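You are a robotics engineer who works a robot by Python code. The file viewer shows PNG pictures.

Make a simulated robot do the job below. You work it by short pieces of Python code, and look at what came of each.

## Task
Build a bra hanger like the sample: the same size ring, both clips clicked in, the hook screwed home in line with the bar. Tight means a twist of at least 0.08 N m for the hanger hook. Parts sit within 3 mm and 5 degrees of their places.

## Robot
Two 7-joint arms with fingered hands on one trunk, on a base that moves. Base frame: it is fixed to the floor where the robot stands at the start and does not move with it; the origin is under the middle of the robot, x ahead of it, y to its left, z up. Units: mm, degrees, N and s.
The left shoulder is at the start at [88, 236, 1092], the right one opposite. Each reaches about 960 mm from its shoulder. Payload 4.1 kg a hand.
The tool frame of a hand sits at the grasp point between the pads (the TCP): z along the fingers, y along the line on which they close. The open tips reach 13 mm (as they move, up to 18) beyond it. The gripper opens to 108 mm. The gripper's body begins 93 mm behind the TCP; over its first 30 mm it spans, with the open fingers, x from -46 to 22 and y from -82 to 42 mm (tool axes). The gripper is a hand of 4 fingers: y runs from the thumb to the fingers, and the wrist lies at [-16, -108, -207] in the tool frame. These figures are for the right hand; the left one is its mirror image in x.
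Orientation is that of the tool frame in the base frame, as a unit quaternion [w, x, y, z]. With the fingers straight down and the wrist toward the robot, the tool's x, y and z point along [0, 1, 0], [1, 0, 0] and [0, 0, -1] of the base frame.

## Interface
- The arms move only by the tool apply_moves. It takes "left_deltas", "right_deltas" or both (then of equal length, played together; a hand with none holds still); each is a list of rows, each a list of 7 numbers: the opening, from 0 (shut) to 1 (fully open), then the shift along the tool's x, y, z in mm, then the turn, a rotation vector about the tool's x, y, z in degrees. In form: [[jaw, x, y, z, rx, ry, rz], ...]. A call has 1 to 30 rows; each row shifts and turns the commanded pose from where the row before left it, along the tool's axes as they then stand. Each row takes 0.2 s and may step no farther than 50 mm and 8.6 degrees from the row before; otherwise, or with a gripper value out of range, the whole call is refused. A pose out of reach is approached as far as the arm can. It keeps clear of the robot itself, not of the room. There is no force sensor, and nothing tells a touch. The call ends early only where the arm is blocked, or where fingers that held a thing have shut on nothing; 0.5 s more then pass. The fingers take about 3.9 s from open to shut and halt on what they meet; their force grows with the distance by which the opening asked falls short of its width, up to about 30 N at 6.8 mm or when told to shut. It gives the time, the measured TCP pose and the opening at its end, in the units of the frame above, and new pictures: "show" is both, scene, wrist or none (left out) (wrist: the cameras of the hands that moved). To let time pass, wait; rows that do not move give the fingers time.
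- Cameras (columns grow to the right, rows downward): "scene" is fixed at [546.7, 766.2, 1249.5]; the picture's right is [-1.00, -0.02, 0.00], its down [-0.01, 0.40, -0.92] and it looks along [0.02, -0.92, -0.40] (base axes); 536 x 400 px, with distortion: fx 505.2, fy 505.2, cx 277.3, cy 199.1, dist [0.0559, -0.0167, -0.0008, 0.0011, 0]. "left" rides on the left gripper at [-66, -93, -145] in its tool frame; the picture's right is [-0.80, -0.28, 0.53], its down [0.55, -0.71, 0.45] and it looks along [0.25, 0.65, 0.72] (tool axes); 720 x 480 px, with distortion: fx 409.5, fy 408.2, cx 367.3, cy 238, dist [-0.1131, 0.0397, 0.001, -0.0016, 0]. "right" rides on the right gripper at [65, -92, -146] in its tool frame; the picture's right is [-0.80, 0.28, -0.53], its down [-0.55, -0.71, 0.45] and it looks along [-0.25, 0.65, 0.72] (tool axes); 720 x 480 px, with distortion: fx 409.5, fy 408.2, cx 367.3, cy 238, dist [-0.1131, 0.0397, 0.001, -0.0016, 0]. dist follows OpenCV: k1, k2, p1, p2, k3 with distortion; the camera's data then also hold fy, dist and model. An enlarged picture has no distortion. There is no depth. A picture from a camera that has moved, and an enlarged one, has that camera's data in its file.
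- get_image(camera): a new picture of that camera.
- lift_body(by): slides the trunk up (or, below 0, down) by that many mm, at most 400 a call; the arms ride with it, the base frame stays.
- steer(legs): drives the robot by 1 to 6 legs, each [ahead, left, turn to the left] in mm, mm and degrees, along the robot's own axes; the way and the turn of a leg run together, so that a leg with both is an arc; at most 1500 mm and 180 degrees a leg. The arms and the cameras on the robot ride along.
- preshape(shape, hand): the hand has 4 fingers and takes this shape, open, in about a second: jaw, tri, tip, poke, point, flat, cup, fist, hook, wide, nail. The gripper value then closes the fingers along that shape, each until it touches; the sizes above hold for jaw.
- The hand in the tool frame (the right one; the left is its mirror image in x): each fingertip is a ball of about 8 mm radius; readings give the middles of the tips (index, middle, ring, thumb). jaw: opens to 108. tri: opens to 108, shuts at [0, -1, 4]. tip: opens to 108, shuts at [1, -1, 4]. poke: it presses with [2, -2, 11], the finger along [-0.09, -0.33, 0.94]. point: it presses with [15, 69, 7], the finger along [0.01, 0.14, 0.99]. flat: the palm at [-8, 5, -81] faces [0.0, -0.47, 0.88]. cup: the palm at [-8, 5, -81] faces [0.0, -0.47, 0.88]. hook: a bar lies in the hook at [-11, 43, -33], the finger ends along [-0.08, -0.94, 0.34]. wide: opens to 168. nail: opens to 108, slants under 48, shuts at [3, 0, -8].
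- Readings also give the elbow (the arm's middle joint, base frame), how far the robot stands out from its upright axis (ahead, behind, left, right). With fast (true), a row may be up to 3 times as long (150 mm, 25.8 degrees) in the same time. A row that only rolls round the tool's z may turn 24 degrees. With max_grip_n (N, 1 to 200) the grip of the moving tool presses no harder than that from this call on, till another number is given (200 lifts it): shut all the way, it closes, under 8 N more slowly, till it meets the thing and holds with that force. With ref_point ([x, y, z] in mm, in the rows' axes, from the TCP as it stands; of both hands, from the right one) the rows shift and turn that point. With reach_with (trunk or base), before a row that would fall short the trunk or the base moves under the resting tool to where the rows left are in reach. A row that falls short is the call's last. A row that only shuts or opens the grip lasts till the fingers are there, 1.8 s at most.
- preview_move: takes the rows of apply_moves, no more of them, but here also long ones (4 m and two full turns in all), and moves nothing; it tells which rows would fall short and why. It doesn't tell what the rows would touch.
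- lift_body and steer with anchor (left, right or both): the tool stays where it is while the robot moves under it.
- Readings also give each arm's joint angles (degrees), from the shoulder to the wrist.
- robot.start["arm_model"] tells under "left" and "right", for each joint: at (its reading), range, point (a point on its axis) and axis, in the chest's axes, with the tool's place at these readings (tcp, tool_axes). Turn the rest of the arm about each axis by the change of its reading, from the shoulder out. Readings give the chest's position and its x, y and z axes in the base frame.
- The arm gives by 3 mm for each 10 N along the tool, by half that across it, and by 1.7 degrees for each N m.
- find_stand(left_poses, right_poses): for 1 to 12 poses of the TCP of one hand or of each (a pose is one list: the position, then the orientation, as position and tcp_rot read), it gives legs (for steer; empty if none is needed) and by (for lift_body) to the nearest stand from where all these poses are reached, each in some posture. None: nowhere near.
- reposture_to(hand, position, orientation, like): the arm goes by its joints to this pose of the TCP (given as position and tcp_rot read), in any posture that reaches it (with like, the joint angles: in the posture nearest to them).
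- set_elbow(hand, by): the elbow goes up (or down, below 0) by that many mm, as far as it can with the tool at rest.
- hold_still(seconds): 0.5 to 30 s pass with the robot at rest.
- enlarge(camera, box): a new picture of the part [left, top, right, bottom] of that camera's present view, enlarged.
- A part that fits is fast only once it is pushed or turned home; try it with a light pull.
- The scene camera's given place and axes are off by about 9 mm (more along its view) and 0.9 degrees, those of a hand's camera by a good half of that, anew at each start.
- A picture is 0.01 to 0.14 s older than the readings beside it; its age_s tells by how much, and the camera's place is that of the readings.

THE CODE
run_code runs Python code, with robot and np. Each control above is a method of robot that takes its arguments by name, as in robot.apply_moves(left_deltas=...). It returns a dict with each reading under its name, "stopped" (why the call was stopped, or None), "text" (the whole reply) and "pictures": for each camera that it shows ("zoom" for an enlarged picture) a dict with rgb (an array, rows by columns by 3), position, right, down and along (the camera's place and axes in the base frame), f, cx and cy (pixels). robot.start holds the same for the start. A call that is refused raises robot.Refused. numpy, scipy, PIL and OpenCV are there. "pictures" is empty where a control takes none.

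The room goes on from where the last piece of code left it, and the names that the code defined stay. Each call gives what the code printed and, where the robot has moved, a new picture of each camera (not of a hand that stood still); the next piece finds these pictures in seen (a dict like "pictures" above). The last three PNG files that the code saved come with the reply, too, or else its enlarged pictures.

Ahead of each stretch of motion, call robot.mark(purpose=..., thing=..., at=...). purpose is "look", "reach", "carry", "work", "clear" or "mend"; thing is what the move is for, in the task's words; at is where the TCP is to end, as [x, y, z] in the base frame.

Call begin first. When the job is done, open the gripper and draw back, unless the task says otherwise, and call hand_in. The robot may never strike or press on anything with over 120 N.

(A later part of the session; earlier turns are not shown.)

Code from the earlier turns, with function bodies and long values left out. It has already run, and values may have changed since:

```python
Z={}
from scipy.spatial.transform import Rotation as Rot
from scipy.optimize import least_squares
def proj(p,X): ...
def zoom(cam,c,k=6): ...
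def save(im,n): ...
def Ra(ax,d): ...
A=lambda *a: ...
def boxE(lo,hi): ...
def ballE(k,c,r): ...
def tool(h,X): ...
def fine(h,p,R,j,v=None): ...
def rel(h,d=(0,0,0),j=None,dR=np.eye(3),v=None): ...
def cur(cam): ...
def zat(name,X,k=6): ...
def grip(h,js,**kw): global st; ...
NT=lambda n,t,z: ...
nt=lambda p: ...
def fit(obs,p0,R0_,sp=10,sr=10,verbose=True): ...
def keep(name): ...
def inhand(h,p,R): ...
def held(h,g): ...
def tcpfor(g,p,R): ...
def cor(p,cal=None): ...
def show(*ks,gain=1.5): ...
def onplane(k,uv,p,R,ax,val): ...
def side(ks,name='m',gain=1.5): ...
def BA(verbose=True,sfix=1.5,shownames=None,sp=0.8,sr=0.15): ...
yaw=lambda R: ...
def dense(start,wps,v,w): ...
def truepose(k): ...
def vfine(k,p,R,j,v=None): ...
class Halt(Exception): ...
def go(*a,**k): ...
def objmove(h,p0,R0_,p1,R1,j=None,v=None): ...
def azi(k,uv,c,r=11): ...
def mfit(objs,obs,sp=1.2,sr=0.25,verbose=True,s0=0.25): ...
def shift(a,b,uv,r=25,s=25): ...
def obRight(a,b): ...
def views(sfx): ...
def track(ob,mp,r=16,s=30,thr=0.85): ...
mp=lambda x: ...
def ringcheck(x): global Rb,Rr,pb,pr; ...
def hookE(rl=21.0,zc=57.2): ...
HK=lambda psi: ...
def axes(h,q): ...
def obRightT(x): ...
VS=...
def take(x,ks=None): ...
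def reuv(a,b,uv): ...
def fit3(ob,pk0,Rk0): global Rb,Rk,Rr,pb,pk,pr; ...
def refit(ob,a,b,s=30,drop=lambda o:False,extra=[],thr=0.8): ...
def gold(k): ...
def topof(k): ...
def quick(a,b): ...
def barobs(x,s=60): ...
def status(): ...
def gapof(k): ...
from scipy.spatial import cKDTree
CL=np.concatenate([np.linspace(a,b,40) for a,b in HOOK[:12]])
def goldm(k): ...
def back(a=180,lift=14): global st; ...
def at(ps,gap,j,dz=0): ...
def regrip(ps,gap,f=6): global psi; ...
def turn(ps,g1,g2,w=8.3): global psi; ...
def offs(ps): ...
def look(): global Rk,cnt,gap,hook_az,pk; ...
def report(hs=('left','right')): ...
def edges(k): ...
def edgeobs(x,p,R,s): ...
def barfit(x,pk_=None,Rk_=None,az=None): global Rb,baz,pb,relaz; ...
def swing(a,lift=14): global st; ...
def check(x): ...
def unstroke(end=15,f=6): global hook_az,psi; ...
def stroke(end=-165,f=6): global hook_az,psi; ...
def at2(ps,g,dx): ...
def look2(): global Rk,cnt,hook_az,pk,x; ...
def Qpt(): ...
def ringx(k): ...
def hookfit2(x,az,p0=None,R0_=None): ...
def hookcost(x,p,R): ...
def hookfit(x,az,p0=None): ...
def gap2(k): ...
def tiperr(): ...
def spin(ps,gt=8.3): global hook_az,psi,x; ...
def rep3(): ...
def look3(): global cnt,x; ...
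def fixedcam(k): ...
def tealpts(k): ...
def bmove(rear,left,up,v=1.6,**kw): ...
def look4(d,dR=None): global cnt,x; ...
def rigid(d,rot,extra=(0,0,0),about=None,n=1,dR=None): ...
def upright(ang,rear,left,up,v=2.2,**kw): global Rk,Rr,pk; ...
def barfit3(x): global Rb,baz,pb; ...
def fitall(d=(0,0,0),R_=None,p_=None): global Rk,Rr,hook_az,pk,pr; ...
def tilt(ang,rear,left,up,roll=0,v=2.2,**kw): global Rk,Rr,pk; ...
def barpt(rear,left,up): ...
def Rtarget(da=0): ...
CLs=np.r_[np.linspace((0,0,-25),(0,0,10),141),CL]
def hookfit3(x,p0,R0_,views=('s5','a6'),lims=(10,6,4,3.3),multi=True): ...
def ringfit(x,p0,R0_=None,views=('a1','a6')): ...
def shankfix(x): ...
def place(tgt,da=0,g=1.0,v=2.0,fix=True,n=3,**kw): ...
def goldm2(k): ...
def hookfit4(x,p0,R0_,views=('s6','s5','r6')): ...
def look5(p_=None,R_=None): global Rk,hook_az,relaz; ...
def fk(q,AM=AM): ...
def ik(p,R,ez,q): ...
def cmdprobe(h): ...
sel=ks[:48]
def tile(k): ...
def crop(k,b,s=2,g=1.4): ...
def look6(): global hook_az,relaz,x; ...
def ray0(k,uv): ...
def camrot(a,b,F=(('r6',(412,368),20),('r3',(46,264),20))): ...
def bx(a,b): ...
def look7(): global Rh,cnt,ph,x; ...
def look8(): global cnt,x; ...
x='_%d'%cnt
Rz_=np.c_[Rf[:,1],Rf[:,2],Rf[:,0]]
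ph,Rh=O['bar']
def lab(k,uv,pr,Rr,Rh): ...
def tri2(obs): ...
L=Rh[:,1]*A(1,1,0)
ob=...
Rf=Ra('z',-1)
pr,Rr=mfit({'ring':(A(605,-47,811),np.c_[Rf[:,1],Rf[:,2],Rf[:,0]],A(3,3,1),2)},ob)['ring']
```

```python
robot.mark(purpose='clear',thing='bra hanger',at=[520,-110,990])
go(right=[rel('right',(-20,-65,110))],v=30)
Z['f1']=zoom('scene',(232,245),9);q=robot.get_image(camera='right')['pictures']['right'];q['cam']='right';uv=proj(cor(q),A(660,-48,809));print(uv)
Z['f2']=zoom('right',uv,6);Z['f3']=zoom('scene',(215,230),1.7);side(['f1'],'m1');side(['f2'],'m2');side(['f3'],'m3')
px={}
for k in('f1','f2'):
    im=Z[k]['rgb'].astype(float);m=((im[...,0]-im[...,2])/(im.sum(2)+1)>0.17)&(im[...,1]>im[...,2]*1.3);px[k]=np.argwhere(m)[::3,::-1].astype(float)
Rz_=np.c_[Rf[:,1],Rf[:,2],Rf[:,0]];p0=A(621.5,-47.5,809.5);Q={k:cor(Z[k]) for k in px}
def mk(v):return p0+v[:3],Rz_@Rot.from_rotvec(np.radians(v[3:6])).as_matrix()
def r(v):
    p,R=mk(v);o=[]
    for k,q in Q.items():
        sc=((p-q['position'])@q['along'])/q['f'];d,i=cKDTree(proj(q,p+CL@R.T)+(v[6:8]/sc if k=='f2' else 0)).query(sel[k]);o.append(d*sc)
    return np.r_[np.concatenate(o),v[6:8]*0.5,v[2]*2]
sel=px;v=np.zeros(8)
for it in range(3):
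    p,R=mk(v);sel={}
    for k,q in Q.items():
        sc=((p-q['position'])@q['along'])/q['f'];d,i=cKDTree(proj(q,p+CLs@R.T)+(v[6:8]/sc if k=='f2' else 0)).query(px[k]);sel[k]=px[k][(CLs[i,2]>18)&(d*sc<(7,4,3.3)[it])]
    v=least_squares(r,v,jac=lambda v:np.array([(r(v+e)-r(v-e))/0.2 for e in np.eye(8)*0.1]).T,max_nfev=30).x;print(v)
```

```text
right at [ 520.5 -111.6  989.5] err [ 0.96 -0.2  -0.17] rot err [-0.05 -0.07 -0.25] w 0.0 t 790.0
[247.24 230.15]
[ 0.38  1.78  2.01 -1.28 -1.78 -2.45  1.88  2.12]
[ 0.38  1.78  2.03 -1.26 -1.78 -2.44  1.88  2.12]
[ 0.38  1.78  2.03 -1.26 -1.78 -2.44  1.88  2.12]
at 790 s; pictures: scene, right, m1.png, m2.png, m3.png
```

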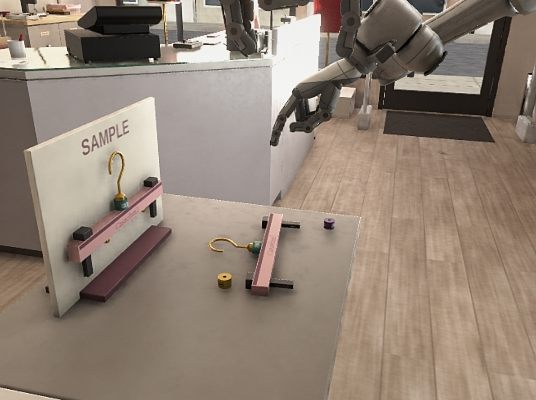

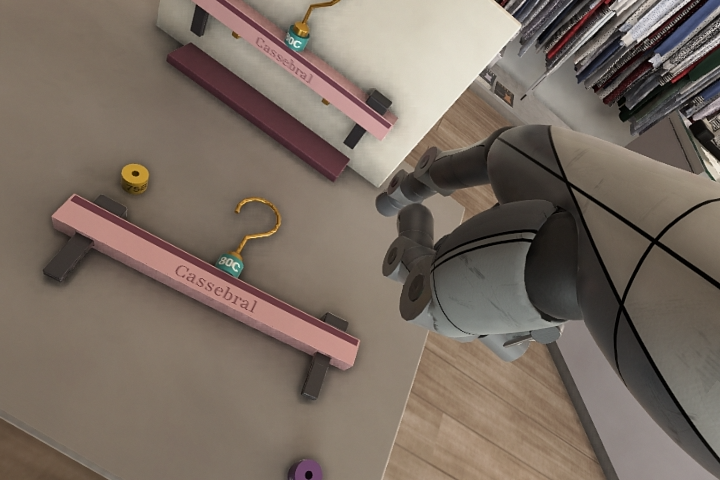

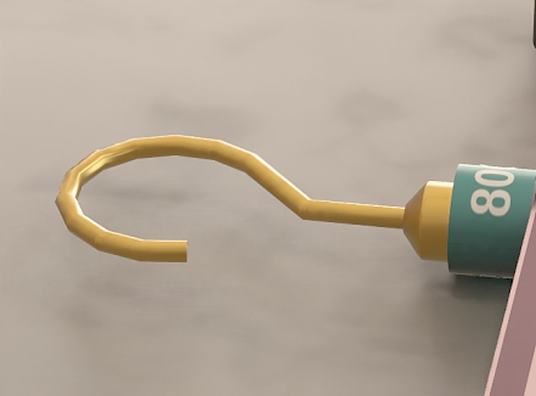

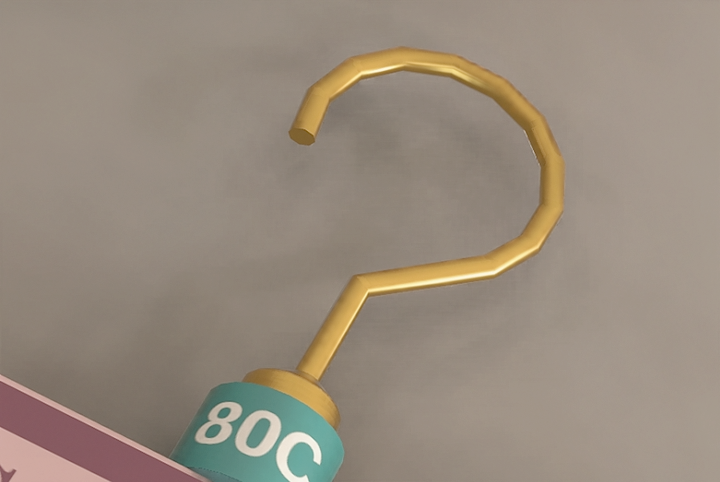

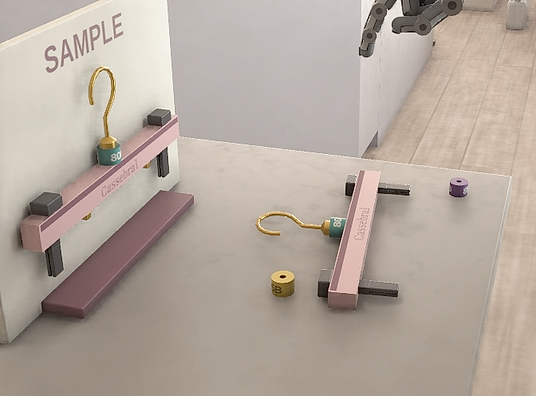

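```python
st=robot.preshape(shape='jaw',hand='right');print(st['right_width'],st['left_width'],st['right_position'],st['left_position'],st['stopped'])
```

```text
102.2 75.0 [520.4, -111.2, 989.2] [555.6, 247.1, 1196.5] None
at 791 s; pictures: scene, right
```

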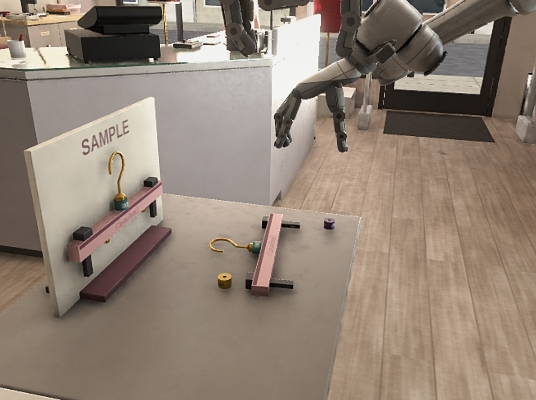

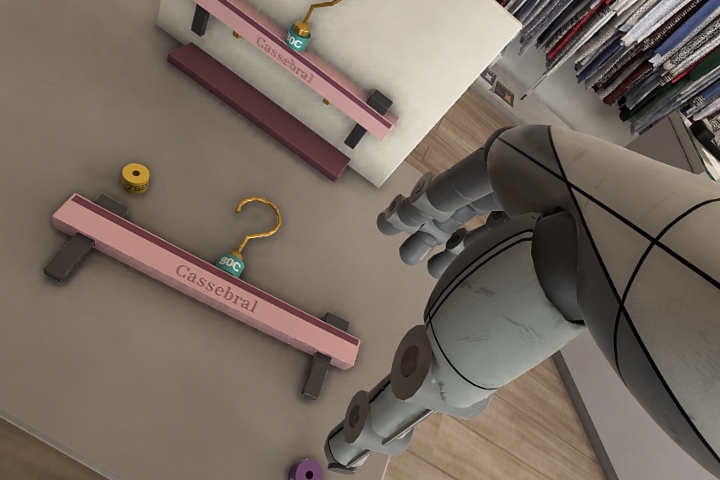

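Request:
hand_in()

```text
Handed in.
```

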